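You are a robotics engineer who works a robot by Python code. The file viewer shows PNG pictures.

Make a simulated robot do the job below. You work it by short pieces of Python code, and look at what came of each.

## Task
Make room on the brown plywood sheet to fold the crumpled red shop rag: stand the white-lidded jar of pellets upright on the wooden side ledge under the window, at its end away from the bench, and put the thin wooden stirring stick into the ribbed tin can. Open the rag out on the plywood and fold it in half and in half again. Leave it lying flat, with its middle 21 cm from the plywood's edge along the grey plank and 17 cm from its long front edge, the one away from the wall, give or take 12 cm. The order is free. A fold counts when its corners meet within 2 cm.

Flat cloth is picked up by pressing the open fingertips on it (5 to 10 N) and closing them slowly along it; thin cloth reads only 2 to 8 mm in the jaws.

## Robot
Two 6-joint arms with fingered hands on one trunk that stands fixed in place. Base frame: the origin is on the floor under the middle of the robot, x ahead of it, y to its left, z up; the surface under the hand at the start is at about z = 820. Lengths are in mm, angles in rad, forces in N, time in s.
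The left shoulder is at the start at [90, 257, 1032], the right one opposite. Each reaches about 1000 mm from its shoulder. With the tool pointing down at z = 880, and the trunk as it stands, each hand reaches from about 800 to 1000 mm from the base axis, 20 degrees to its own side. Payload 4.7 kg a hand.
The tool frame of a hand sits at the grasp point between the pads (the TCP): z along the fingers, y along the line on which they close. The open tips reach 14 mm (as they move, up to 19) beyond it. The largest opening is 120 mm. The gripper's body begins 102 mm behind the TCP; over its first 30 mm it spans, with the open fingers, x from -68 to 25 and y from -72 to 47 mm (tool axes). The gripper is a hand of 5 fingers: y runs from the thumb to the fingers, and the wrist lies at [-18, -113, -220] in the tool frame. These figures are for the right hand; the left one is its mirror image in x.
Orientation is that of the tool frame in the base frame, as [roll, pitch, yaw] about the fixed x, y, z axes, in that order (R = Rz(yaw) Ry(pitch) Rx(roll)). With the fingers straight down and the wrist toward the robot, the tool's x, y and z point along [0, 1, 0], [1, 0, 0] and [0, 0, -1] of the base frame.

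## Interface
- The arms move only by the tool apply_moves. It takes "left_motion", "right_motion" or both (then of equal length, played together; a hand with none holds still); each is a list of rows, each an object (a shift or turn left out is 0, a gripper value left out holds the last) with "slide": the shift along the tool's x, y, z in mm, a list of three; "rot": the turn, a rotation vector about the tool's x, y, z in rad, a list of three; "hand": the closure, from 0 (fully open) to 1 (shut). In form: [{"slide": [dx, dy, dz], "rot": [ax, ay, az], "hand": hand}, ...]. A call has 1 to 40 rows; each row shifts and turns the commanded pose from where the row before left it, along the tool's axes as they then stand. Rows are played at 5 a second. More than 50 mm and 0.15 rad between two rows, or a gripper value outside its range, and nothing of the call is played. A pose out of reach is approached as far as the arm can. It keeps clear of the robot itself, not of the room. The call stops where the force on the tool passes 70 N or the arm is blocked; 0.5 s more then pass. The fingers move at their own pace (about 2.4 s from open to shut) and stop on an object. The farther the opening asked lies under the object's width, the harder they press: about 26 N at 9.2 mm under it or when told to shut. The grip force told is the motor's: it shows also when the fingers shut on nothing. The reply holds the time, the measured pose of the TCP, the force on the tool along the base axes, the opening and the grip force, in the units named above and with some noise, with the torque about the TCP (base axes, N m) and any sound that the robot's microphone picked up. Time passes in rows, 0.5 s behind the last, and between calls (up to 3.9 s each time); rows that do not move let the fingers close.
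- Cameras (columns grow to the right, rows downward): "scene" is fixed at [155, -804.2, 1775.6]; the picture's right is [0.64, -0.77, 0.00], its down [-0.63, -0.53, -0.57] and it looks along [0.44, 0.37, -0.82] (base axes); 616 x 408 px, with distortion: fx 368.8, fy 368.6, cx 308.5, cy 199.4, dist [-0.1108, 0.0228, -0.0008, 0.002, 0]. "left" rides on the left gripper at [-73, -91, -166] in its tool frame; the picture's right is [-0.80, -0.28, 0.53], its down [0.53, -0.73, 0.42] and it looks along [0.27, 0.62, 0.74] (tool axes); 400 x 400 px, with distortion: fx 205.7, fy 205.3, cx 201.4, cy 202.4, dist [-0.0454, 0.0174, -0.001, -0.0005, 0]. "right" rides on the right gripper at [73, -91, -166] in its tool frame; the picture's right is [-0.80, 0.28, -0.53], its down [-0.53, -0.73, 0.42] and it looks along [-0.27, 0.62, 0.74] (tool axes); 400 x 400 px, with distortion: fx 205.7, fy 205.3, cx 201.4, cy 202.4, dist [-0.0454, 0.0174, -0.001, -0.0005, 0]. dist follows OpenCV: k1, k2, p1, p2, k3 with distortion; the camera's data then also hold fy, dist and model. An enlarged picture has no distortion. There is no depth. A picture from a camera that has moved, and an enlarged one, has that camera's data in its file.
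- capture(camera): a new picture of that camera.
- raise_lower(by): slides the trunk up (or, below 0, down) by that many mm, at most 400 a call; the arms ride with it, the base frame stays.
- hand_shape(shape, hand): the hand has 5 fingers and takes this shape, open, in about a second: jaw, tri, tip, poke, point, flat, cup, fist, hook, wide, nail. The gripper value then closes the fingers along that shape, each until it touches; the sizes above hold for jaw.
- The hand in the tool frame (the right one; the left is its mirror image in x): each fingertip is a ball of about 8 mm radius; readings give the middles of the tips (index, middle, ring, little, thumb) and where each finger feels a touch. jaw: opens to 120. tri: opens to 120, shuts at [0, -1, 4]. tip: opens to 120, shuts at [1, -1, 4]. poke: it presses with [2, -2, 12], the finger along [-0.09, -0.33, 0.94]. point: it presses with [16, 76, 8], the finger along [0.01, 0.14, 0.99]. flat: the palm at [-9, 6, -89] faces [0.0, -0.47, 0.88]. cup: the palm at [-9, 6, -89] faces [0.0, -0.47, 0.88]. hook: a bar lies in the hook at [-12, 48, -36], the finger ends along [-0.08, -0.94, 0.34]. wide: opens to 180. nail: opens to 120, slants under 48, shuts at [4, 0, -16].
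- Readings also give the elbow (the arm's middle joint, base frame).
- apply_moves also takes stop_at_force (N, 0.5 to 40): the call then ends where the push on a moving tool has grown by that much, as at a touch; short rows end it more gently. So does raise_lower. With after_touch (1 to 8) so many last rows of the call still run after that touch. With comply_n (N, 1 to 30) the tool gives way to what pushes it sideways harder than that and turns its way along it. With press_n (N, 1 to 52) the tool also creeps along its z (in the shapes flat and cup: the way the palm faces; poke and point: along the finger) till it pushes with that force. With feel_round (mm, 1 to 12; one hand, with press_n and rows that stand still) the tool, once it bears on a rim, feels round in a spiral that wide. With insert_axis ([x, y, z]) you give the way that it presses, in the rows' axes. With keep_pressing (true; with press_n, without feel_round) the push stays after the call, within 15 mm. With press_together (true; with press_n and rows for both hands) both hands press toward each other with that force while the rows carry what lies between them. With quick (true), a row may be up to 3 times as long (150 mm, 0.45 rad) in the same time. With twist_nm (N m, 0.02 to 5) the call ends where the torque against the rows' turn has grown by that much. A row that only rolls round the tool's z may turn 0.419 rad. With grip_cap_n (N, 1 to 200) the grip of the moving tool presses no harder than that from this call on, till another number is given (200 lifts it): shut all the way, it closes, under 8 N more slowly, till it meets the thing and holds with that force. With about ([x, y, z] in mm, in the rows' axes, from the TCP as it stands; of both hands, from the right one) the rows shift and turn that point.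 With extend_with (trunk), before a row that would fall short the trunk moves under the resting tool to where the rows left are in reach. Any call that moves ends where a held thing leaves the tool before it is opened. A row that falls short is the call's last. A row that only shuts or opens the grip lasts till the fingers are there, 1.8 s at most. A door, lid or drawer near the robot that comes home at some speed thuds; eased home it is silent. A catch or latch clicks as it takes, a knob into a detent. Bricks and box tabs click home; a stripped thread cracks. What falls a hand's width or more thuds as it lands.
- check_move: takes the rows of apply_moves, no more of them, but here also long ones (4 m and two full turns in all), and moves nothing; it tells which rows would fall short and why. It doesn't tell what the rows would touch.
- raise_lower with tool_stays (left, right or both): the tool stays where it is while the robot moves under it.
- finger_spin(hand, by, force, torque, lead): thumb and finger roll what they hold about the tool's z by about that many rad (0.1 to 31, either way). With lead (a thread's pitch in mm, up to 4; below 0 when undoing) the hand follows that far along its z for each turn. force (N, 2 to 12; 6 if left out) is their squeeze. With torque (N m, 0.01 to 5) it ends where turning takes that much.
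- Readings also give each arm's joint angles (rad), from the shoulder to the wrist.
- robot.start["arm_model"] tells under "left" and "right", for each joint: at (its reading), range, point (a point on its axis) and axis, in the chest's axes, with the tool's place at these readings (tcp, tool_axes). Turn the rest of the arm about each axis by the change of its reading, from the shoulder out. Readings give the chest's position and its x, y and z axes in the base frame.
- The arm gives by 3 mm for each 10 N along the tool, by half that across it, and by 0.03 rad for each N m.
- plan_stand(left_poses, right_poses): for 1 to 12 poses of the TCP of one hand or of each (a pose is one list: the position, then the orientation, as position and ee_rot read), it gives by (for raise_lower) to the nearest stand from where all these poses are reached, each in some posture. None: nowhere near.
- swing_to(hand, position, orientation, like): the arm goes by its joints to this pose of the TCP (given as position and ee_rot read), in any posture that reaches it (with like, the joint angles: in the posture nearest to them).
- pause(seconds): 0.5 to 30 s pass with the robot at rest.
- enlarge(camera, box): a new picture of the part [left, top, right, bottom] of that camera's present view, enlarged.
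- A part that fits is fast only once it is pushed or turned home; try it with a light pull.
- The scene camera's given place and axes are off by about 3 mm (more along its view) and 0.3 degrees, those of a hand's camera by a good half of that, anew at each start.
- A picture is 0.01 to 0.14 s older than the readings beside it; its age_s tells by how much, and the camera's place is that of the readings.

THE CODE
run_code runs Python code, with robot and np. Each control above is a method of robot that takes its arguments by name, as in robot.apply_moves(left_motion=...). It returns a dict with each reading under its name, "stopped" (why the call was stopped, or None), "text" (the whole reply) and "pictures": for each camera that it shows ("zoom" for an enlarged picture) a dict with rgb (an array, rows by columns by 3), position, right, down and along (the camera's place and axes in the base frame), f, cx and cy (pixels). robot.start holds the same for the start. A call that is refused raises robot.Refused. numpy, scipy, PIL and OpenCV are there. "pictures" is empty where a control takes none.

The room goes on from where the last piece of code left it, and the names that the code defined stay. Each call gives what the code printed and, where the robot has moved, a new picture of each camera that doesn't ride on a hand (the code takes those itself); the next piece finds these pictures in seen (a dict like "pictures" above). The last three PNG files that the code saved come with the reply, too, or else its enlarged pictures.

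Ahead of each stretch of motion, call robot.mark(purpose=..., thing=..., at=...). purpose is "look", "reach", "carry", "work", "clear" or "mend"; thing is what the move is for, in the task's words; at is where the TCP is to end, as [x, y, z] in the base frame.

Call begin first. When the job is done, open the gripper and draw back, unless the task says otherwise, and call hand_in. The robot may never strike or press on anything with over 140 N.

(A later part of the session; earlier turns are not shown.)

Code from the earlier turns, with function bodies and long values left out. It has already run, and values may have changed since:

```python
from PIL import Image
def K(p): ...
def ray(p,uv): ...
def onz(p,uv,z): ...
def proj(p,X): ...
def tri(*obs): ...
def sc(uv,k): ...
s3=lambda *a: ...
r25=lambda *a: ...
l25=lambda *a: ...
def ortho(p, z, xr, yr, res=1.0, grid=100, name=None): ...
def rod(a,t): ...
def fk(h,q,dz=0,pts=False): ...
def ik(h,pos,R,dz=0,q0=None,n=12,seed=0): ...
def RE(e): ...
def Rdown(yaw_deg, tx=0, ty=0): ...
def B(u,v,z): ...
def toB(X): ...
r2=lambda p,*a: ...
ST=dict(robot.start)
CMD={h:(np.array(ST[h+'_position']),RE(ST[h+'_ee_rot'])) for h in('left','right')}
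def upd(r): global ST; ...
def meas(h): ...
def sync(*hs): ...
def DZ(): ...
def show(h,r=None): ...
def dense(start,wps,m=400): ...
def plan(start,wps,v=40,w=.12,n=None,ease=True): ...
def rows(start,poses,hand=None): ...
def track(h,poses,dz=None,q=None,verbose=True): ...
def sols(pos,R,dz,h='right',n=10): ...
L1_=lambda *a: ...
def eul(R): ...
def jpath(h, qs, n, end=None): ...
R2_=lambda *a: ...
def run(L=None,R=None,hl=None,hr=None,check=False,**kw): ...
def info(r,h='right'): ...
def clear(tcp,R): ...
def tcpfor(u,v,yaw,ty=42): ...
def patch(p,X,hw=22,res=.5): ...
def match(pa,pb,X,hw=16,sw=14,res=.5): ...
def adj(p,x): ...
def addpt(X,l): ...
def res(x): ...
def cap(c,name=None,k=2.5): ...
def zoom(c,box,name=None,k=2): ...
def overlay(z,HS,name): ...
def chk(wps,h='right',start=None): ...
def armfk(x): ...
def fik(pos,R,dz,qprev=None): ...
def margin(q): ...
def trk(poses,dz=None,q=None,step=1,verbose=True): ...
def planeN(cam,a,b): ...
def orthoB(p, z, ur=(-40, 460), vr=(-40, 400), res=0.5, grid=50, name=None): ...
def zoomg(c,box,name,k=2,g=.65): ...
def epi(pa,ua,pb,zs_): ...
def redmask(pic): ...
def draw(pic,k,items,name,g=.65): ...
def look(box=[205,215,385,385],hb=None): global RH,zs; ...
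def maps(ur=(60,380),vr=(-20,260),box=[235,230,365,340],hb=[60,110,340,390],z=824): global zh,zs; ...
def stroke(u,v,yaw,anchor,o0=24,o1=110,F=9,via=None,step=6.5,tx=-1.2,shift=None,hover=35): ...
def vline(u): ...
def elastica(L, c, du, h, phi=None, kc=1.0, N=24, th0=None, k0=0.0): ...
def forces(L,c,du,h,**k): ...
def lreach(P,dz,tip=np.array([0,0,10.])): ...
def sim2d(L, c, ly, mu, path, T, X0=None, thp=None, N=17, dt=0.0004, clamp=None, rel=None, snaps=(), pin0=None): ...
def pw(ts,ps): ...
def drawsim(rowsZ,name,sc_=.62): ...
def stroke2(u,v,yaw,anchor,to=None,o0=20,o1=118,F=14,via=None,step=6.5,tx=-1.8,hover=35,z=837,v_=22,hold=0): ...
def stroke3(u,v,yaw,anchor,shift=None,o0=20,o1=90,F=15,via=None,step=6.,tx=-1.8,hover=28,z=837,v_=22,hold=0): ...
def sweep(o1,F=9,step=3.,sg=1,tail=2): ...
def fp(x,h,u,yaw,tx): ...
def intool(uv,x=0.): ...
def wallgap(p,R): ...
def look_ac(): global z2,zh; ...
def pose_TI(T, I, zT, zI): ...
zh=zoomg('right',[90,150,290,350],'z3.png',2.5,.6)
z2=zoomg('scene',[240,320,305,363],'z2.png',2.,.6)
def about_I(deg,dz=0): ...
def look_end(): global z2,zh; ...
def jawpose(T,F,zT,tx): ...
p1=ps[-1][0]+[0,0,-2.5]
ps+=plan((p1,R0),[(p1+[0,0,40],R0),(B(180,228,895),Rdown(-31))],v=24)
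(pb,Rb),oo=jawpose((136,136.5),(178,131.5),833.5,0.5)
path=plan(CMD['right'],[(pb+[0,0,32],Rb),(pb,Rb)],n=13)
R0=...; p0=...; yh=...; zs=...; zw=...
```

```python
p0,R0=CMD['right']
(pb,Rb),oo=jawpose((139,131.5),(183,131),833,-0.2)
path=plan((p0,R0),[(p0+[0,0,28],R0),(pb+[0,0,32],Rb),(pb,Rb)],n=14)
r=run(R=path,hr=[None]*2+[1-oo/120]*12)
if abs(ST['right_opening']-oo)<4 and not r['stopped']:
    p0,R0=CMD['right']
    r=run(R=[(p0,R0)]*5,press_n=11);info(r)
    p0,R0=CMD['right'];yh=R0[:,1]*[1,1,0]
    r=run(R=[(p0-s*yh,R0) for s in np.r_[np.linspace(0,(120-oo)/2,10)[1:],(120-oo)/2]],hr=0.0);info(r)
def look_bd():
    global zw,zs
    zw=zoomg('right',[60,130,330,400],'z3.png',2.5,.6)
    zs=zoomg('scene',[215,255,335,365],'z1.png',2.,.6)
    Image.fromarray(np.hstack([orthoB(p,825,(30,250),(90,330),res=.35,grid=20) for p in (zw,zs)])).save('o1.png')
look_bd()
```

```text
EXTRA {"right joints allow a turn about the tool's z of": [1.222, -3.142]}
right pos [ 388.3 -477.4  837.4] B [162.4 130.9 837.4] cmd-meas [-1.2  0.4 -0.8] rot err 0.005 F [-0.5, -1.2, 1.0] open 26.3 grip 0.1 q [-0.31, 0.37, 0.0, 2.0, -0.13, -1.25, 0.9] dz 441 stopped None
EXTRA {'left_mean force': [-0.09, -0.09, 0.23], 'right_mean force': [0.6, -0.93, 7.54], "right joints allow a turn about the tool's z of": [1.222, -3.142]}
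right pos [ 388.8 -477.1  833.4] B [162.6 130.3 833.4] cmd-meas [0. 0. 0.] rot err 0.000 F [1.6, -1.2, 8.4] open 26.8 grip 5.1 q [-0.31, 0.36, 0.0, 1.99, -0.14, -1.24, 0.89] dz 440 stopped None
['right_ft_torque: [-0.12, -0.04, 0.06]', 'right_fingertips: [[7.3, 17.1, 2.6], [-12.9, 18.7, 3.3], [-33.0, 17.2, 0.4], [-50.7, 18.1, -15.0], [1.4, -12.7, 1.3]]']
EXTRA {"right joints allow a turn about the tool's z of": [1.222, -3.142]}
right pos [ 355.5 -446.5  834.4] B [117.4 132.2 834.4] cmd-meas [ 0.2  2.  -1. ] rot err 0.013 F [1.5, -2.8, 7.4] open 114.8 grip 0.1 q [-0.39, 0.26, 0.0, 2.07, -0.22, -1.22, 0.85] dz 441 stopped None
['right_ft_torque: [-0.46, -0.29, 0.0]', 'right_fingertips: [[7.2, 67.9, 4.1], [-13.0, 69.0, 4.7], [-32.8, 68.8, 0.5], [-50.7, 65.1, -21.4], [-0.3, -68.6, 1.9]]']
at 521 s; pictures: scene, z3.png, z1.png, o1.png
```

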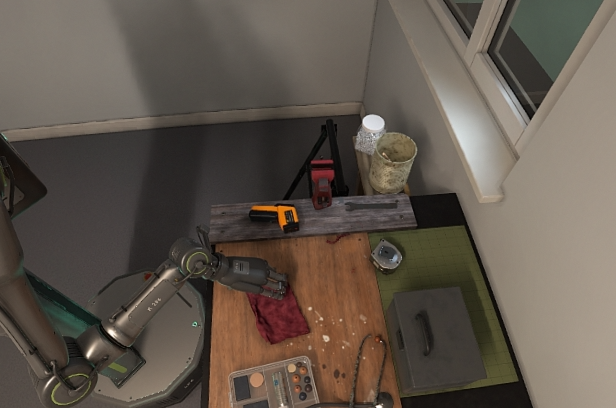

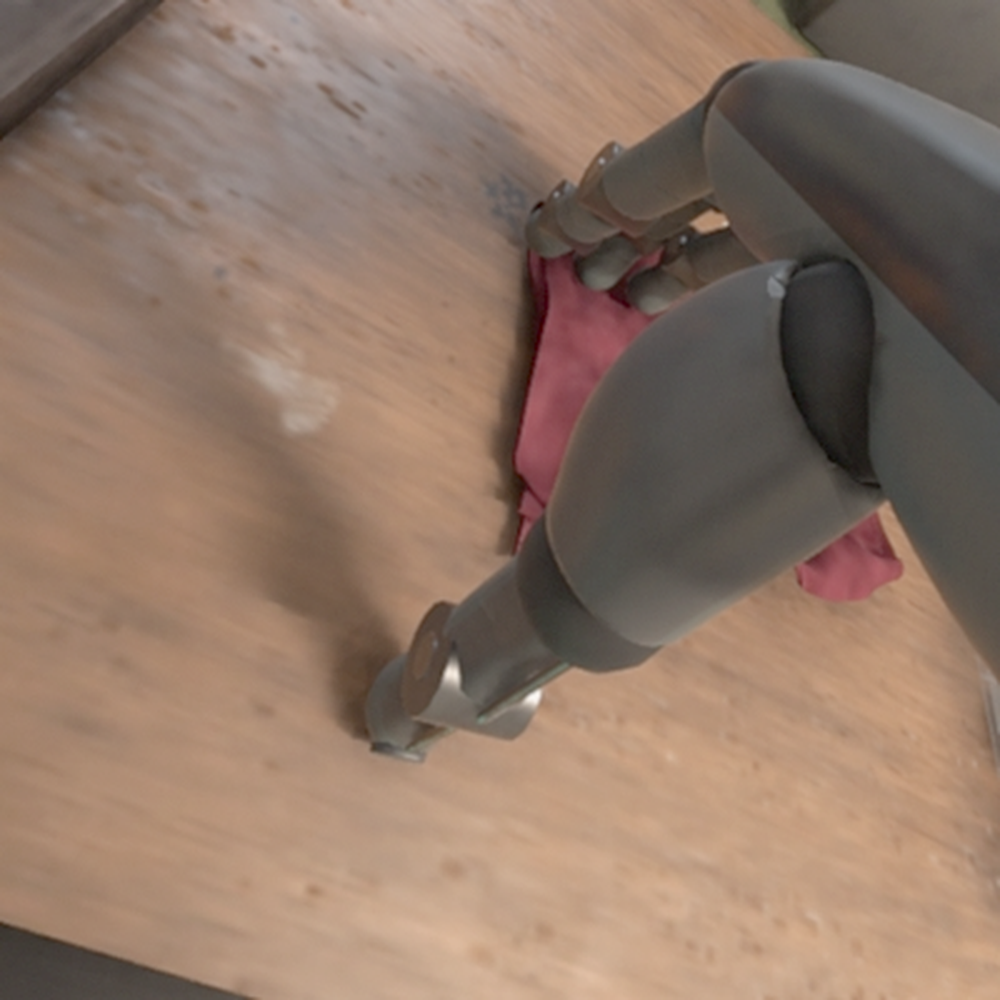

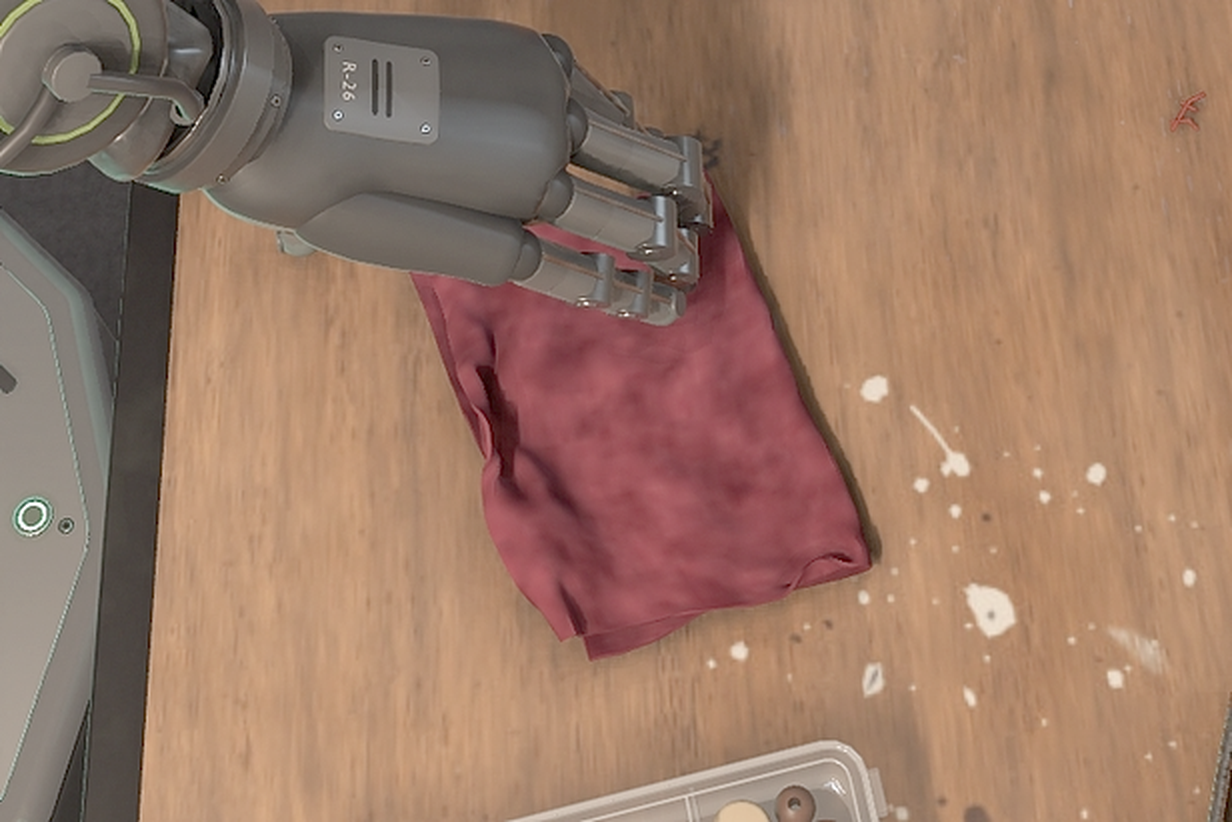

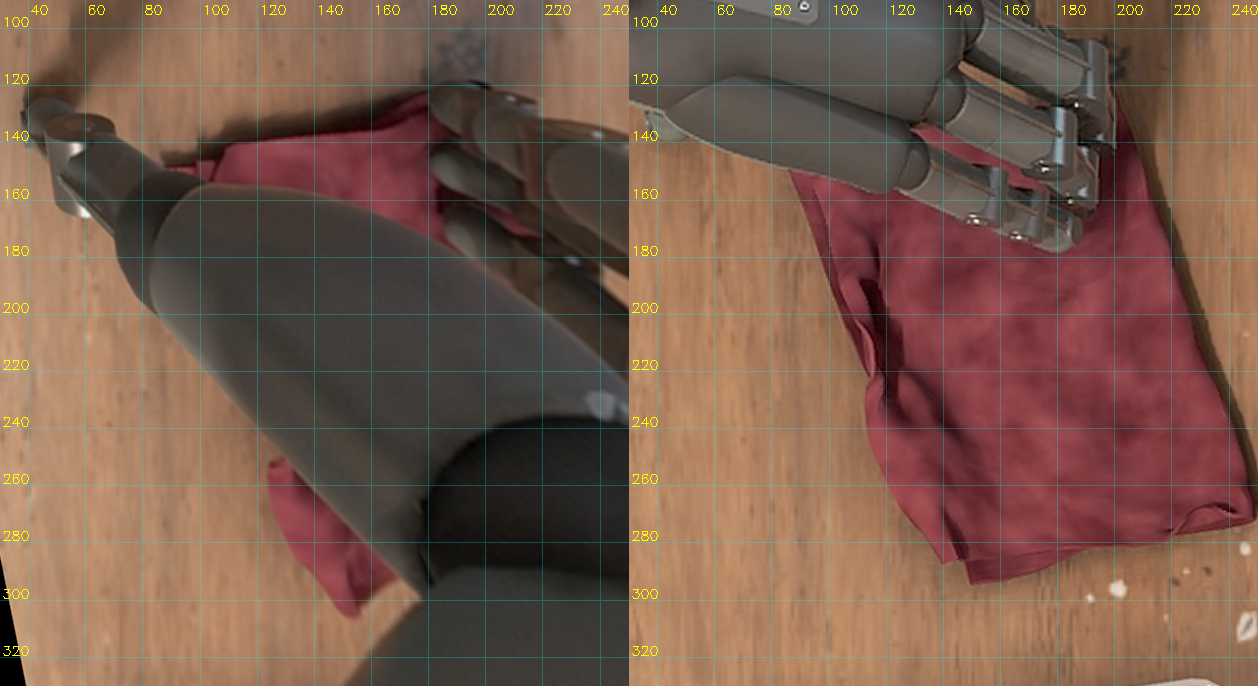

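```python
p0,R0=CMD['right']
(pb,Rb),oo=jawpose((112,154),(171,143),880,14)
path=plan((p0,R0),[(p0+[0,0,32],R0),(pb,Rb)],n=11)
r=run(R=path,hr=[None]*3+[1-oo/120]*8);sync('right');print(oo)
zw=zoomg('right',[100,200,240,340],'z3.png',2.5,.6)
zs=zoomg('scene',[215,255,335,365],'z1.png',2.,.6)
zw2=zoomg('right',[60,130,330,400],'z2.png',2.5,.6)
Image.fromarray(np.hstack([orthoB(p,825,(50,270),(90,330),res=.35,grid=20) for p in (zw2,zs)])).save('o1.png')
Image.open('z3.png').save('z3.png')
```

```text
EXTRA {"right joints allow a turn about the tool's z of": [0.873, -2.618]}
right pos [ 358.8 -477.6  873.1] B [141.7 151.9 873.1] cmd-meas [2.3 2.2 3. ] rot err 0.003 F [-0.4, -0.1, 0.0] open 42.2 grip 0.1 q [-0.3, 0.59, 0.0, 2.09, 0.3, -1.43, 0.8] dz 441 stopped None
43.01666435249463
at 523 s; pictures: scene, z2.png, o1.png, z3.png
```

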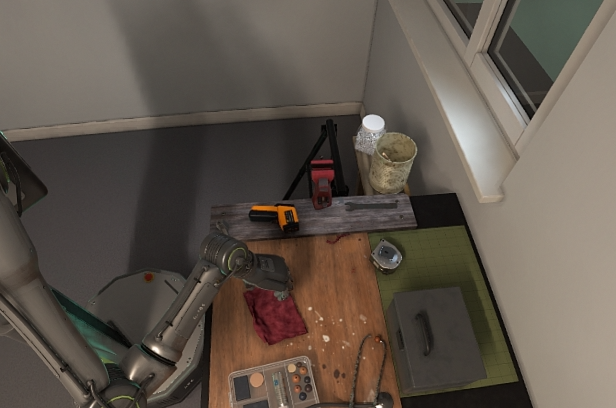

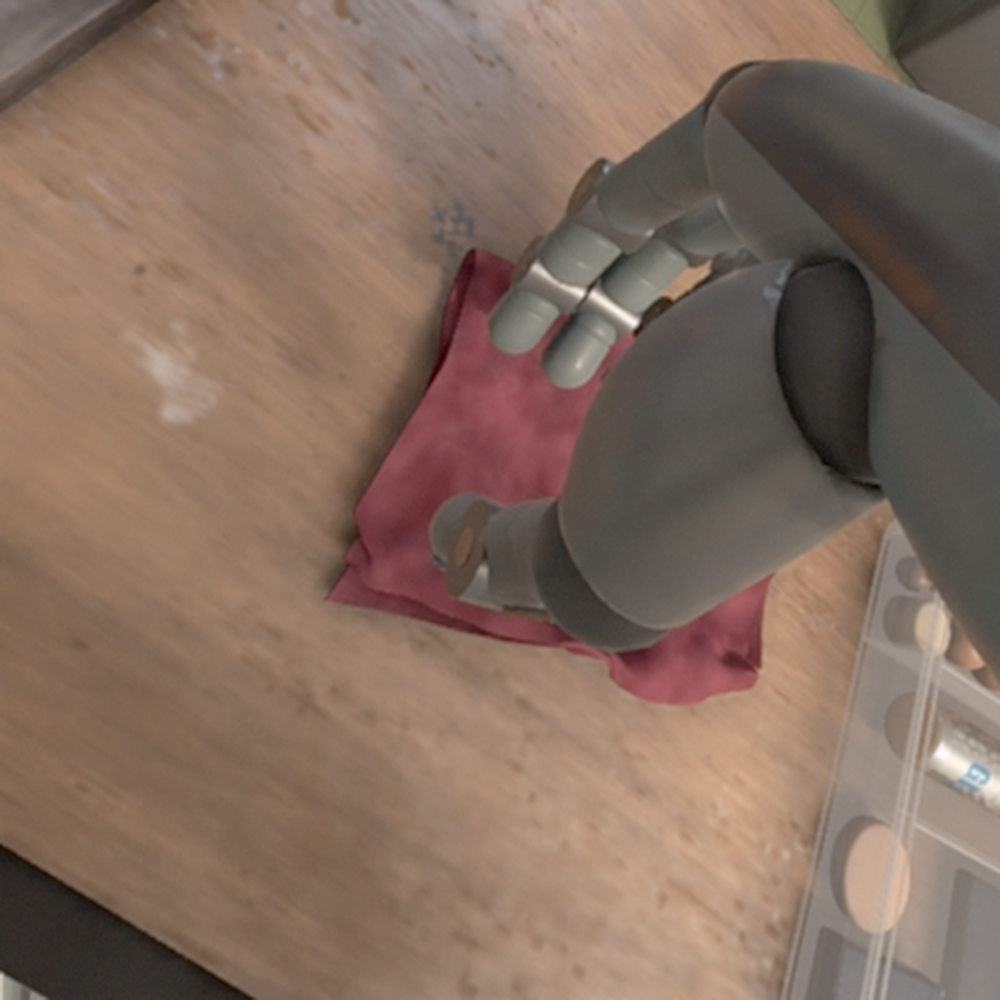

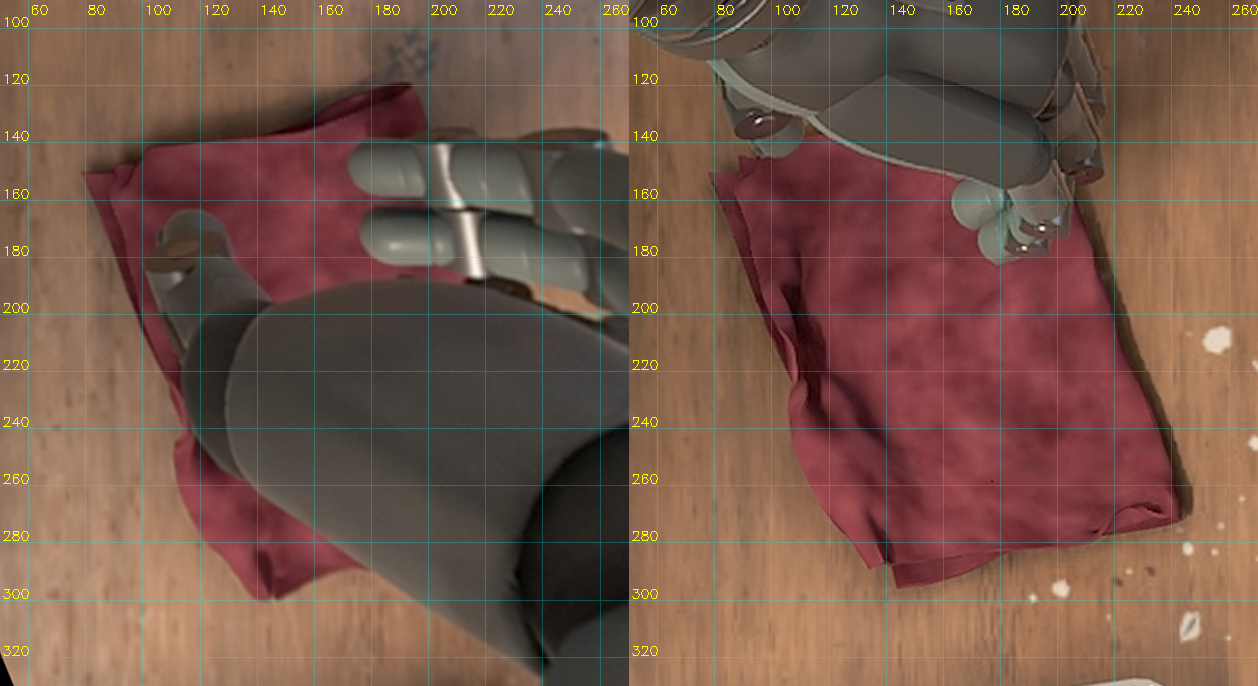

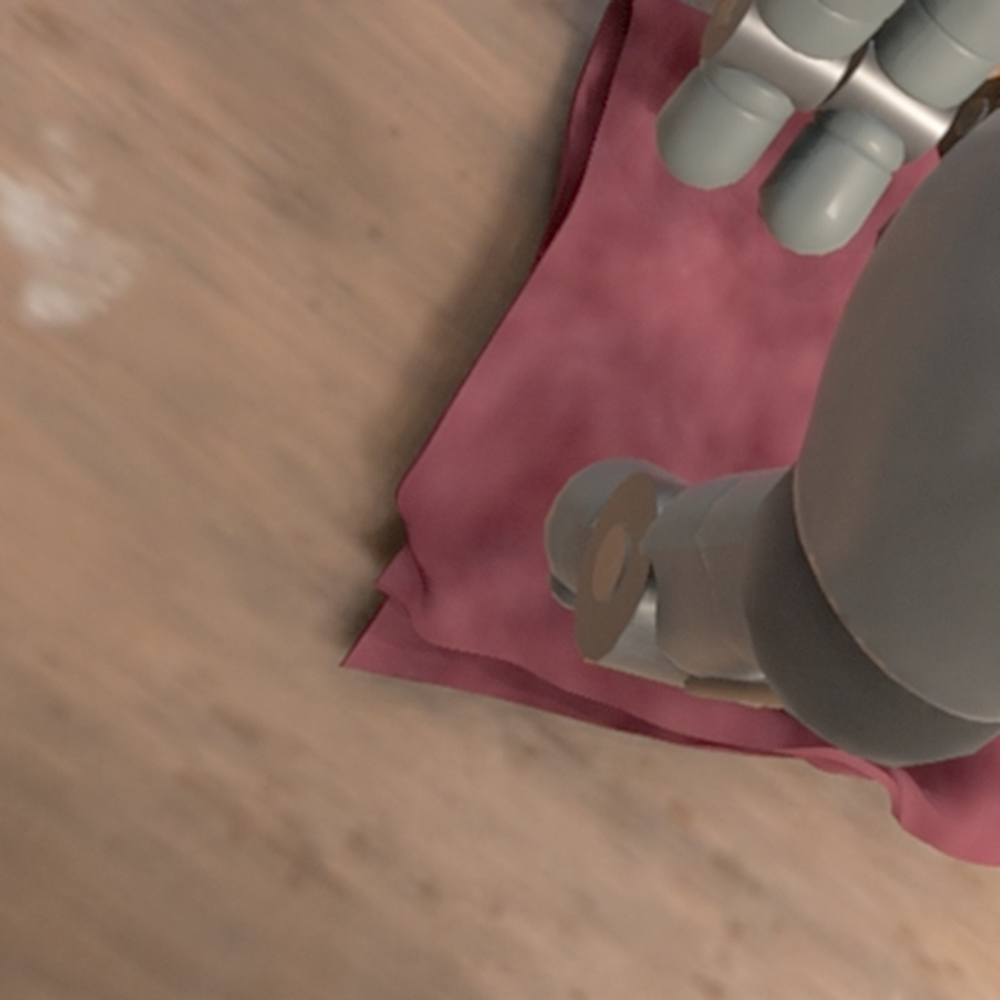

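```python
T0,F0=np.array([103,152.]),np.array([163,143.])
(pF,RF),oo2=jawpose(T0,F0,832.5,0);t=np.array([-3,oo/2+8.2,5]);I=pF+RF@t
robot.mark(purpose='work',thing='red shop rag',at=[float(x) for x in B(102,198.5,836)])
path=plan(CMD['right'],[about_I(14,14),about_I(14,1.5)],v=16)+[about_I(a,.7) for a in(11,7,3,0,0)]
r=run(R=path,grip_cap_n=1);info(r)
zw=zoomg('right',[100,200,240,340],'z3.png',2.5,.6)
p0,R0=CMD['right'];(p1,R1),_=jawpose((71.6,200.5),(132.2,196.7),832.5,0);p1[2]=p0[2]
r=run(R=[(p0,R0)]*3+plan((p0,R0),[(p1,R1)],v=8)+[(p1,R1)]*3,press_n=4);info(r)
zw=zoomg('right',[100,200,240,340],'z2.png',2.5,.6)
zs=zoomg('scene',[215,275,335,385],'z1.png',2.,.6)
```

```text
EXTRA {"right joints allow a turn about the tool's z of": [1.222, -2.967]}
right pos [ 356.2 -467.3  839. ] B [132.6 146.4 839. ] cmd-meas [-0.3 -1.4 -2.3] rot err 0.007 F [0.1, 0.5, 0.5] open 42.3 grip 0.1 q [-0.41, 0.39, 0.0, 2.06, -0.06, -1.14, 0.78] dz 441 stopped None
['right_ft_torque: [-0.01, 0.03, 0.0]', 'right_fingertips: [[7.4, 29.6, 5.2], [-13.1, 29.6, 5.3], [-33.0, 31.1, 0.3], [-51.5, 32.6, -13.8], [-0.5, -31.0, 4.4]]']
EXTRA {'left_mean force': [0.02, -0.06, 0.09], 'right_mean force': [1.46, 0.4, 4.49], "right joints allow a turn about the tool's z of": [1.222, -3.142]}
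right pos [ 297.4 -481.2  837.4] B [100.8 197.8 837.4] cmd-meas [0. 0. 0.] rot err 0.000 F [1.4, 0.3, 5.1] open 43.2 grip 0.1 q [-0.53, 0.41, 0.0, 2.1, -0.09, -1.11, 0.9] dz 441 stopped None
['right_ft_torque: [0.06, 0.06, -0.02]', 'right_fingertips: [[6.7, 30.3, 4.1], [-14.2, 30.4, 4.1], [-33.0, 31.1, 0.3], [-51.5, 32.6, -13.8], [-0.5, -31.0, 4.4]]']
at 529 s; pictures: scene, z3.png, z2.png, z1.png
```

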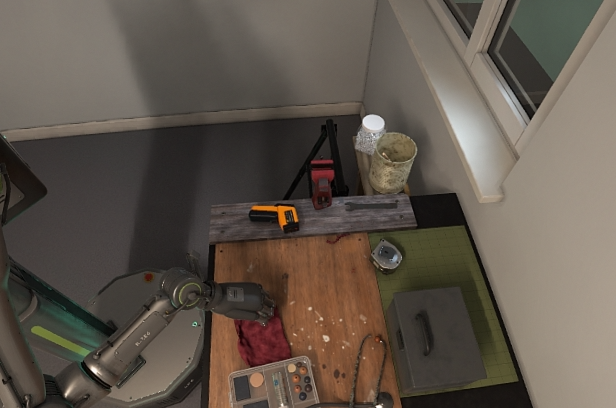

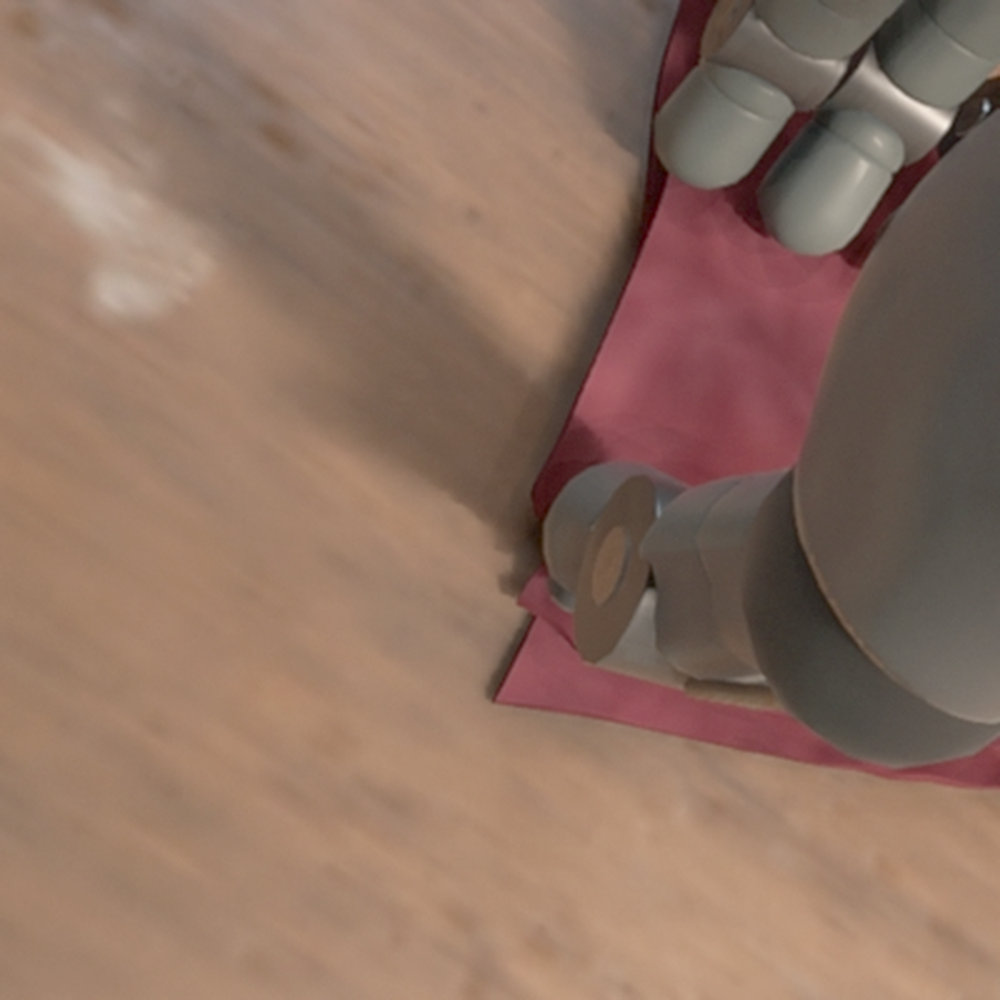

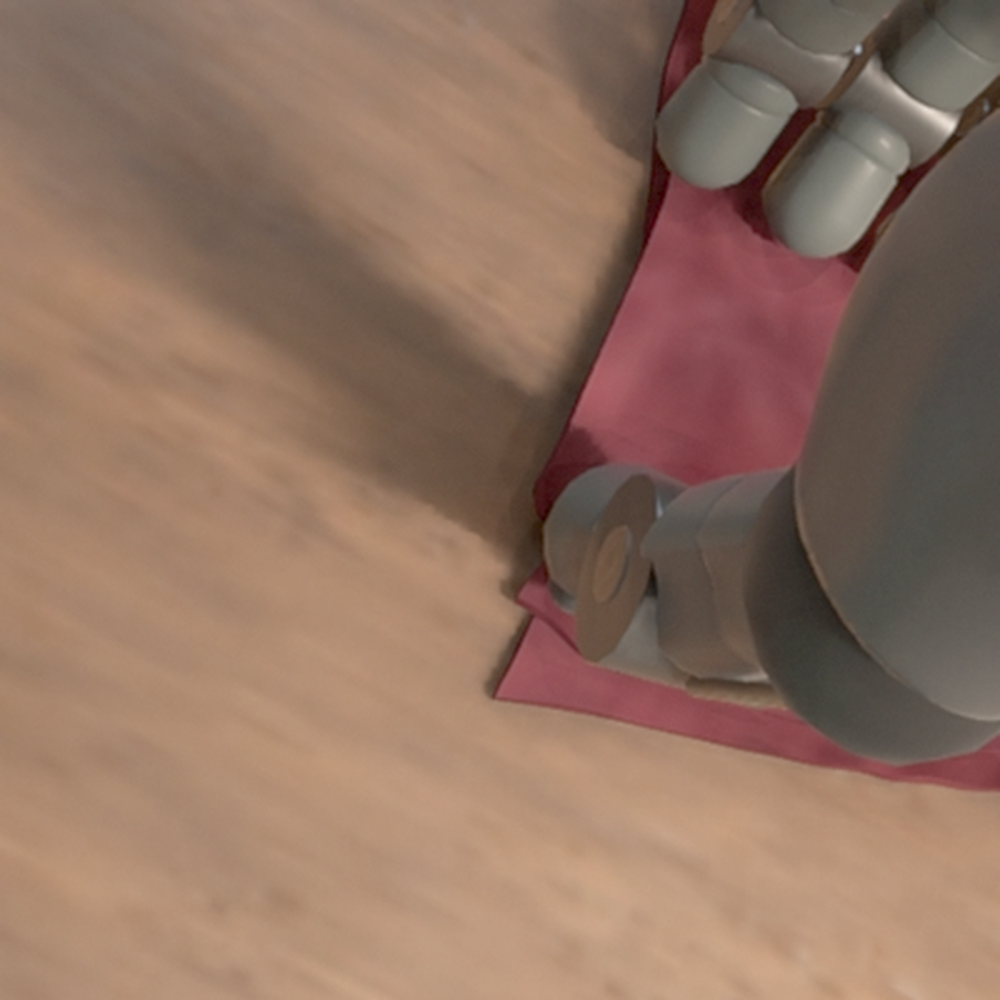

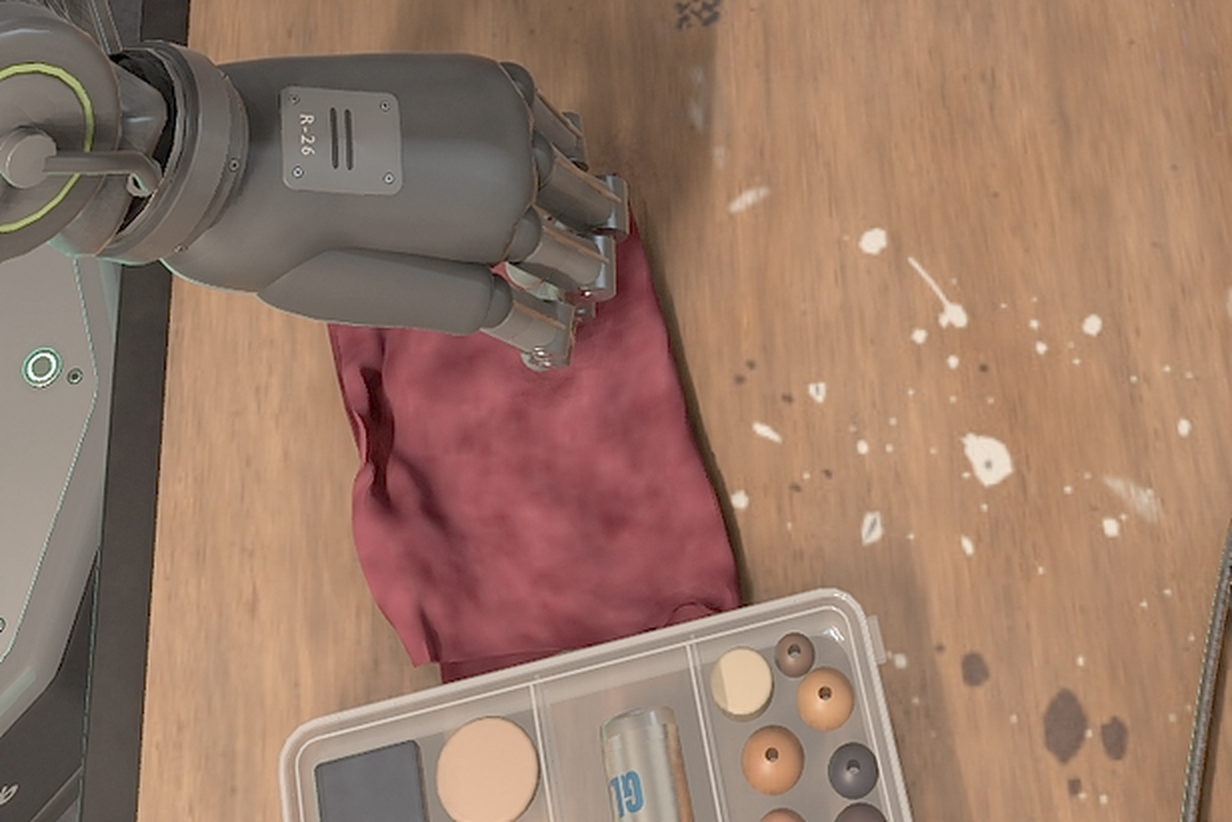

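```python
robot.mark(purpose='reach',thing='red shop rag',at=[float(x) for x in B(107,192,836)])
p0,R0=CMD['right']
path=plan((p0,R0),[(p0+[0,0,30],R0),(B(103,196,885),Rdown(-10))],v=22)
r=run(R=path,grip_cap_n=200);sync('right')
r=upd(robot.hand_shape(shape='tip',hand='right'))
path=plan(CMD['right'],[(B(106,191,868),Rdown(53))],n=11)
if run(R=path,check=True):
    r=run(R=path,hr=1-36/120);info(r)
    zw=zoomg('right',[40,110,330,400],'z3.png',2.5,.6)
    zs=zoomg('scene',[215,275,335,385],'z1.png',2.,.6)
    Image.fromarray(np.hstack([orthoB(p,826,(20,240),(140,380),res=.35,grid=20) for p in (zw,zs)])).save('o1.png')
```

```text
EXTRA {"right joints allow a turn about the tool's z of": [1.571, -2.443]}
right pos [ 300.9 -481.1  883.2] B [103.2 195.3 883.2] cmd-meas [-0.7 -0.3  1.8] rot err 0.008 F [-0.7, -0.1, 0.1] open 42.2 grip 0.0 q [-0.59, 0.68, 0.0, 2.17, 0.31, -0.9, 0.48] dz 443 stopped None
every row is in reach
EXTRA {"right joints allow a turn about the tool's z of": [2.793, -1.396]}
right pos [ 304.2 -480.4  867.6] B [105.1 192.5 867.6] cmd-meas [1.7 0.4 0.4] rot err 0.006 F [0.7, 0.7, 0.2] open 36.8 grip 0.0 q [-0.45, 0.86, 0.0, 1.87, 1.38, -0.95, -1.08] dz 443 stopped None
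['right_ft_torque: [0.01, 0.0, 0.0]', 'right_fingertips: [[0.1, 25.6, 4.5], [-10.6, -5.5, -56.0], [-30.2, -8.0, -65.8], [-42.8, -9.8, -73.1], [0.1, -27.6, 3.0]]']
at 535 s; pictures: scene, z3.png, z1.png, o1.png
```

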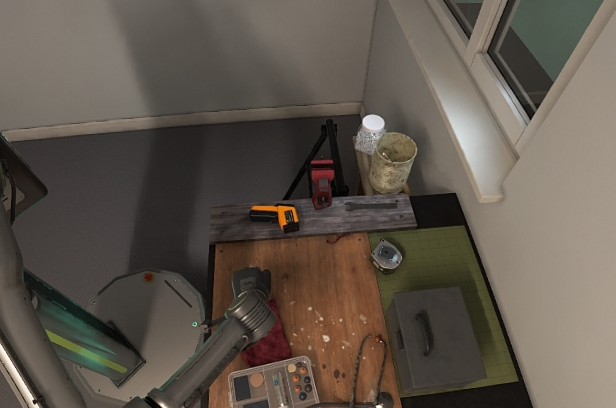

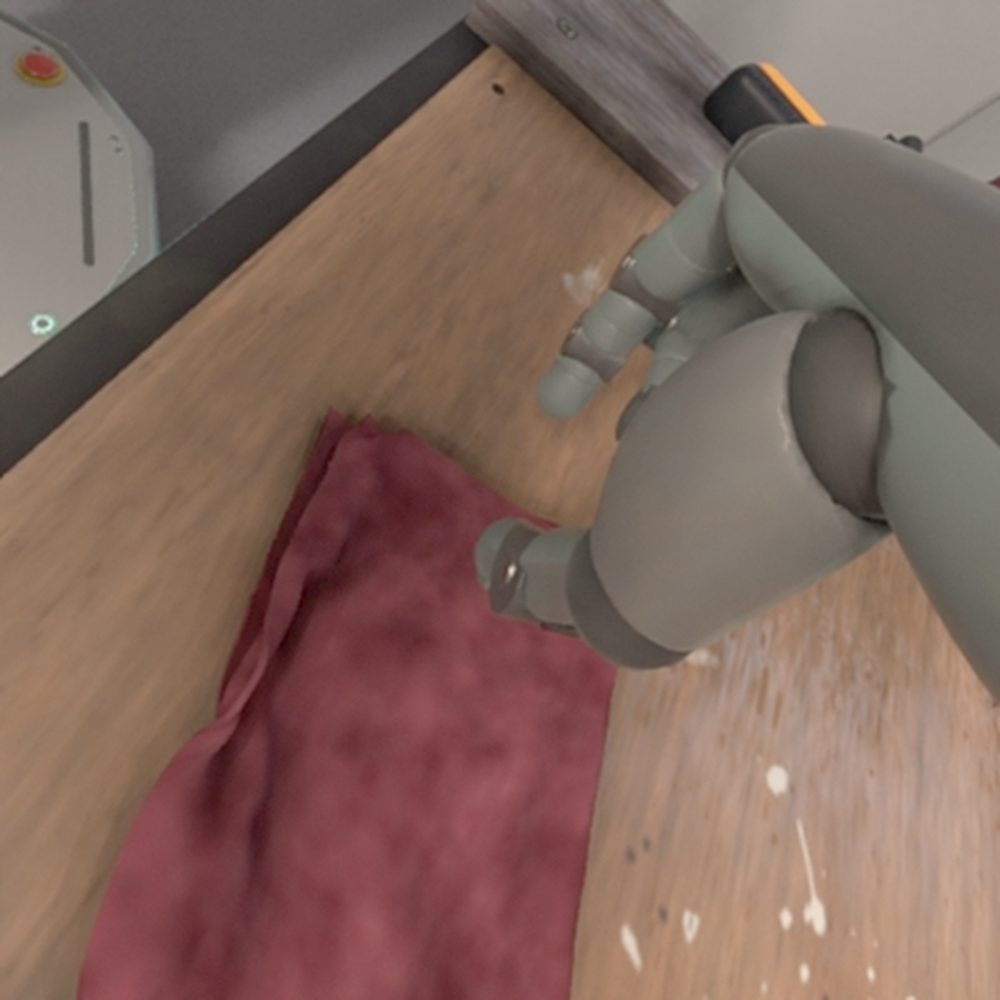

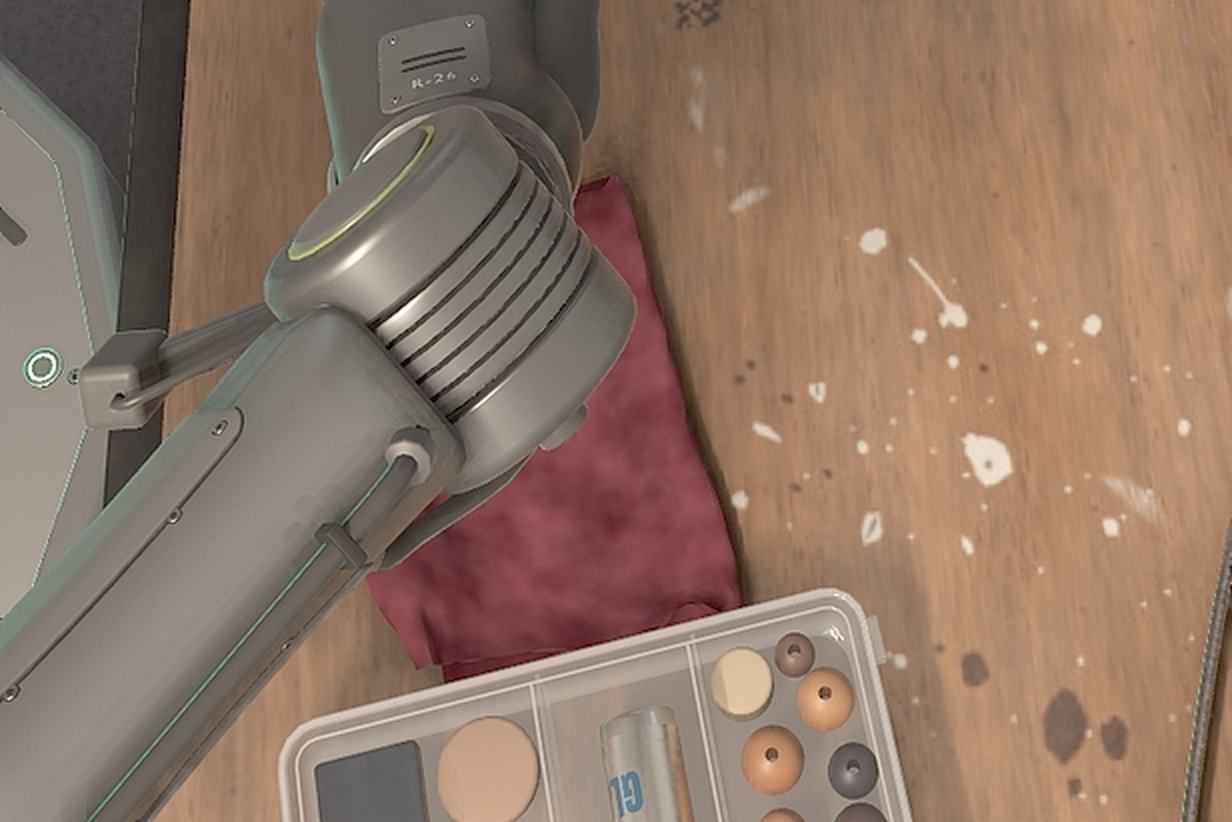

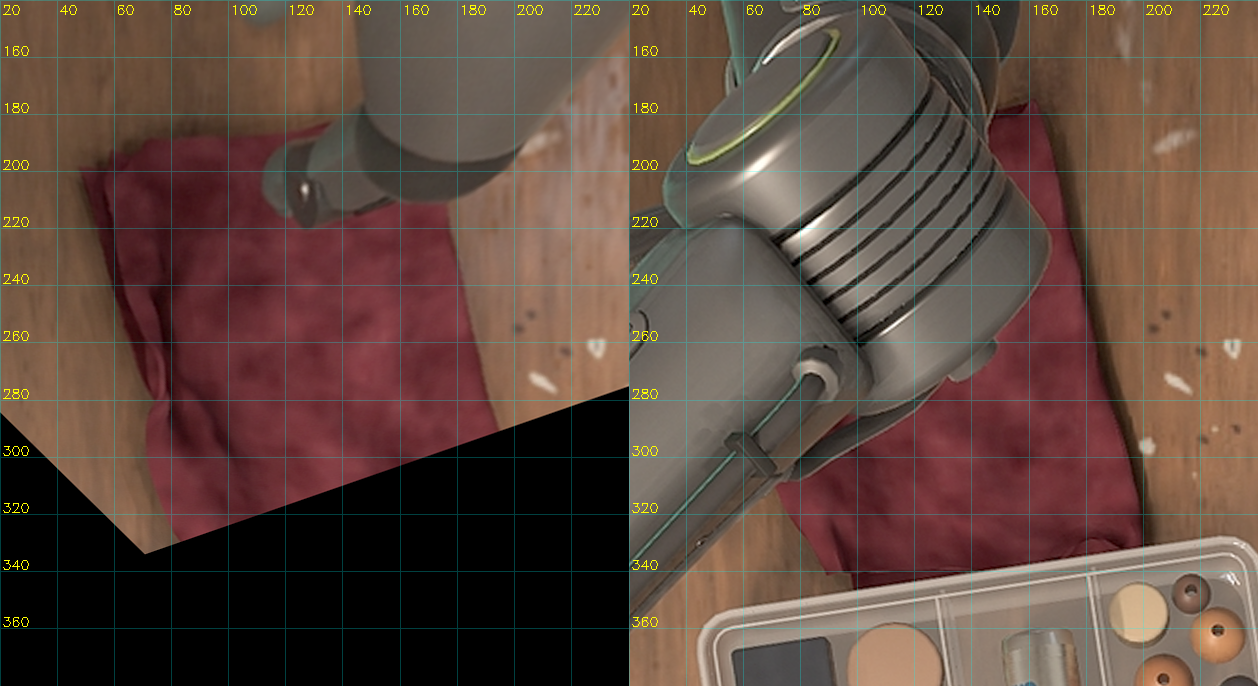

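```python
R=Rdown(56,tx=2.5);P=B(104.5,191,837.5)
r=run(R=plan(CMD['right'],[(P,R)],v=12))
p0,R0=CMD['right']
os_=[None]*3+[31,26,21,16,11,6,0,0,0,0]
r=run(R=[(p0,R0)]*len(os_),hr=[None if o is None else 1-o/120 for o in os_],press_n=5);info(r)
zw=zoomg('right',[90,160,270,340],'z3.png',2.5,.6)
zs=zoomg('scene',[215,275,335,385],'z1.png',2.,.6)
```

```text
EXTRA {"right joints allow a turn about the tool's z of": [2.967, -1.396]}
right pos [ 305.1 -477.9  836.9] B [103.9 190.1 836.9] cmd-meas [-0.3 -1.1  0.6] rot err 0.008 F [0.2, -0.5, 0.5] open 37.1 grip 0.0 q [-0.4, 0.78, 0.0, 1.8, 1.31, -1.03, -1.15] dz 443 stopped None
EXTRA {'left_mean force': [0.0, 0.05, -0.05], 'right_mean force': [-0.31, 0.04, 3.94], "right joints allow a turn about the tool's z of": [2.967, -1.396]}
right pos [ 304.9 -477.7  833.3] B [103.7 190.1 833.3] cmd-meas [0. 0. 0.] rot err 0.000 F [-2.0, 0.9, 4.9] open 7.2 grip 25.8 q [-0.4, 0.78, 0.0, 1.79, 1.31, -1.03, -1.16] dz 443 stopped None
['right_ft_torque: [0.0, 0.0, 0.01]', 'right_fingertips: [[3.1, 6.4, 1.4], [-9.5, -3.4, -69.7], [-30.3, -5.4, -77.5], [-43.7, -6.4, -83.3], [-2.6, -2.2, 0.0]]']
at 542 s; pictures: scene, z3.png, z1.png
```

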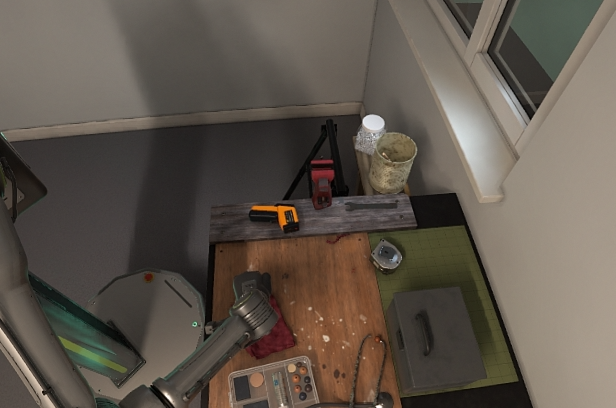

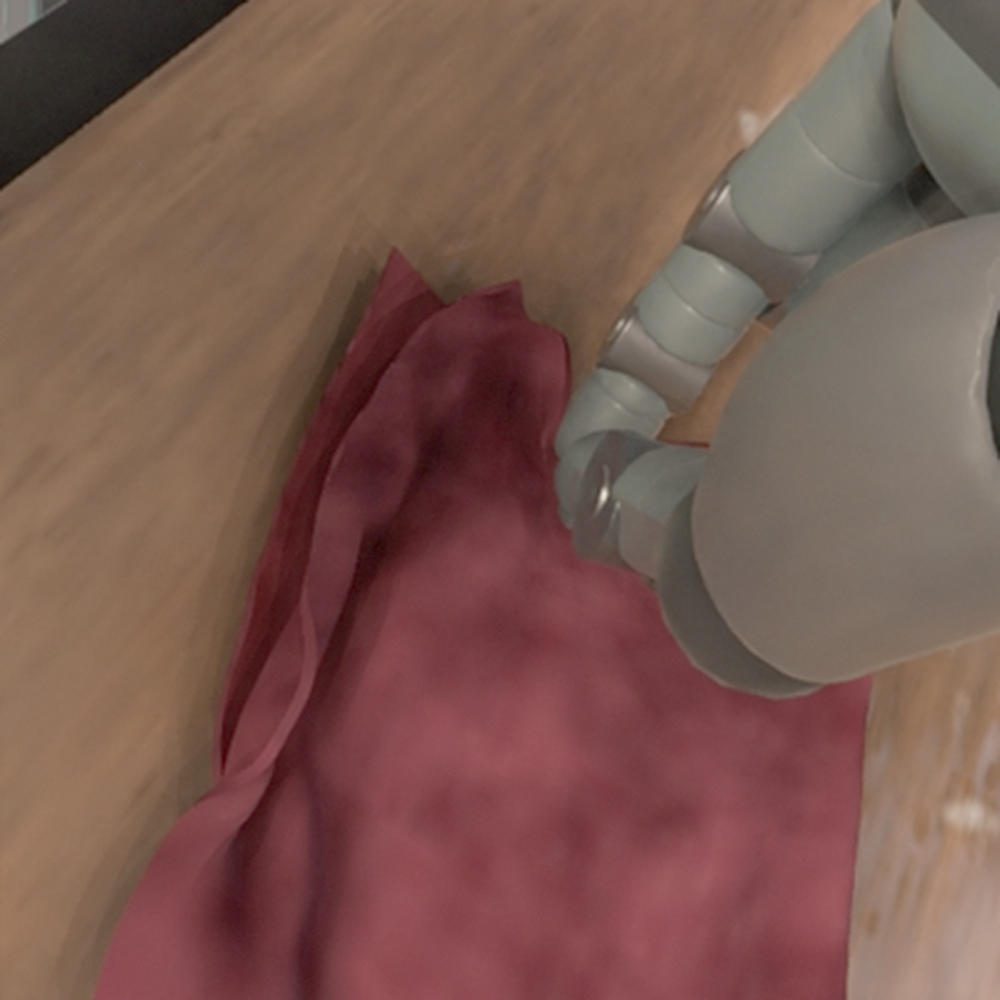

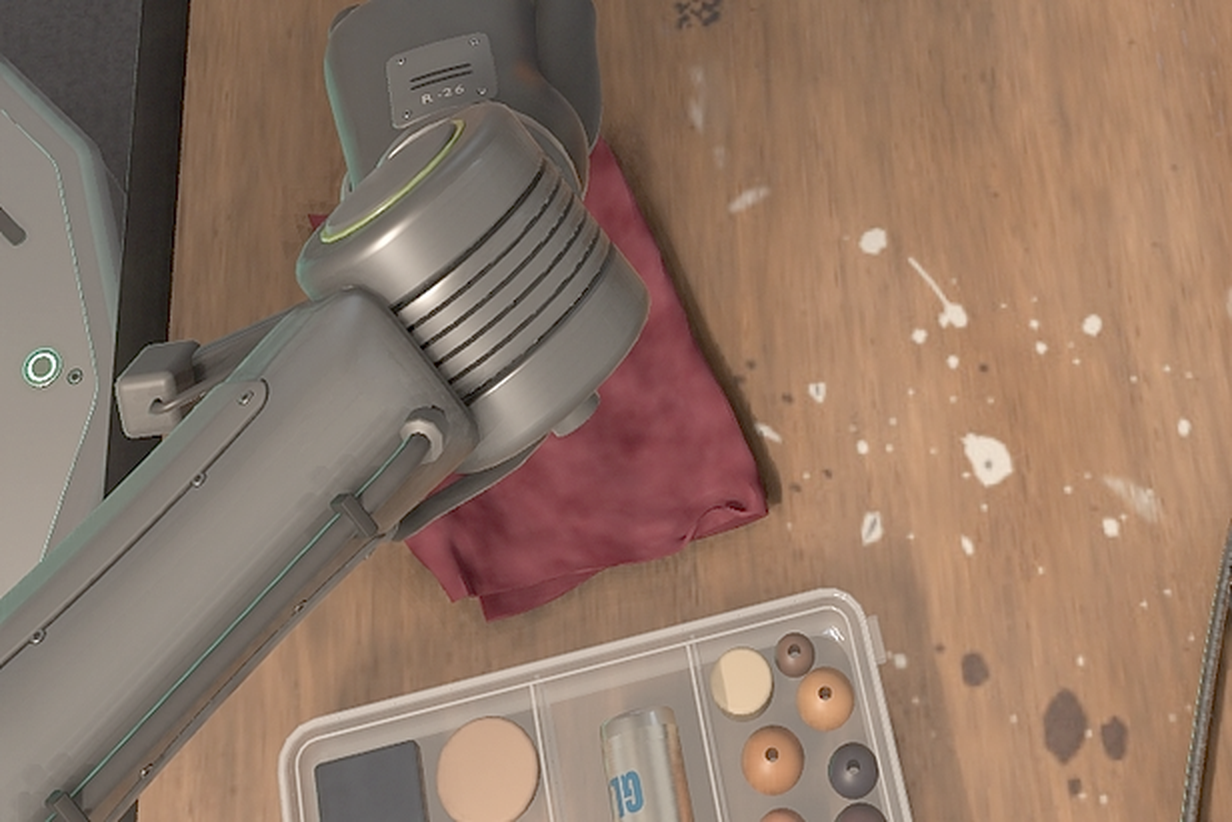

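```python
robot.mark(purpose='work',thing='red shop rag',at=[float(x) for x in B(143,325,845)])
p0,R0=CMD['right']
r=run(R=plan((p0,R0),[(p0+[0,0,12],R0),(B(108,212,858),Rdown(48,tx=0))],v=10));sync('right');info(r)
def look_f(hb=[40,130,310,400]):
    global zw,zs
    zw=zoomg('right',hb,'z3.png',2.5,.6)
    zs=zoomg('scene',[215,275,335,385],'z1.png',2.,.6)
    Image.fromarray(np.hstack([orthoB(p,828,(20,240),(160,380),res=.35,grid=20) for p in (zw,zs)])).save('o1.png')
look_f()
```

```text
EXTRA {"right joints allow a turn about the tool's z of": [2.793, -1.396], 'stopped in row 6 (right hand)': 'the held thing left the tool; the commanded pose is now the measured one'}
right pos [ 301.7 -481.3  848.4] B [103.9 194.9 848.4] cmd-meas [0. 0. 0.] rot err 0.000 F [0.1, -0.1, 0.0] open 0.0 grip 9.5 q [-0.43, 0.82, 0.0, 1.83, 1.34, -0.99, -1.1] dz 441 stopped stopped in row 6 (right hand): the held thing left the tool; the commanded pose is now the measured one
['right_ft_torque: [0.0, 0.02, -0.01]', 'right_fingertips: [[1.3, 8.8, 5.8], [-11.2, -5.1, -56.2], [-29.4, -7.9, -66.2], [-43.1, -10.1, -74.1], [-0.1, -5.6, 4.0]]']
at 543 s; pictures: scene, z3.png, z1.png, o1.png
```

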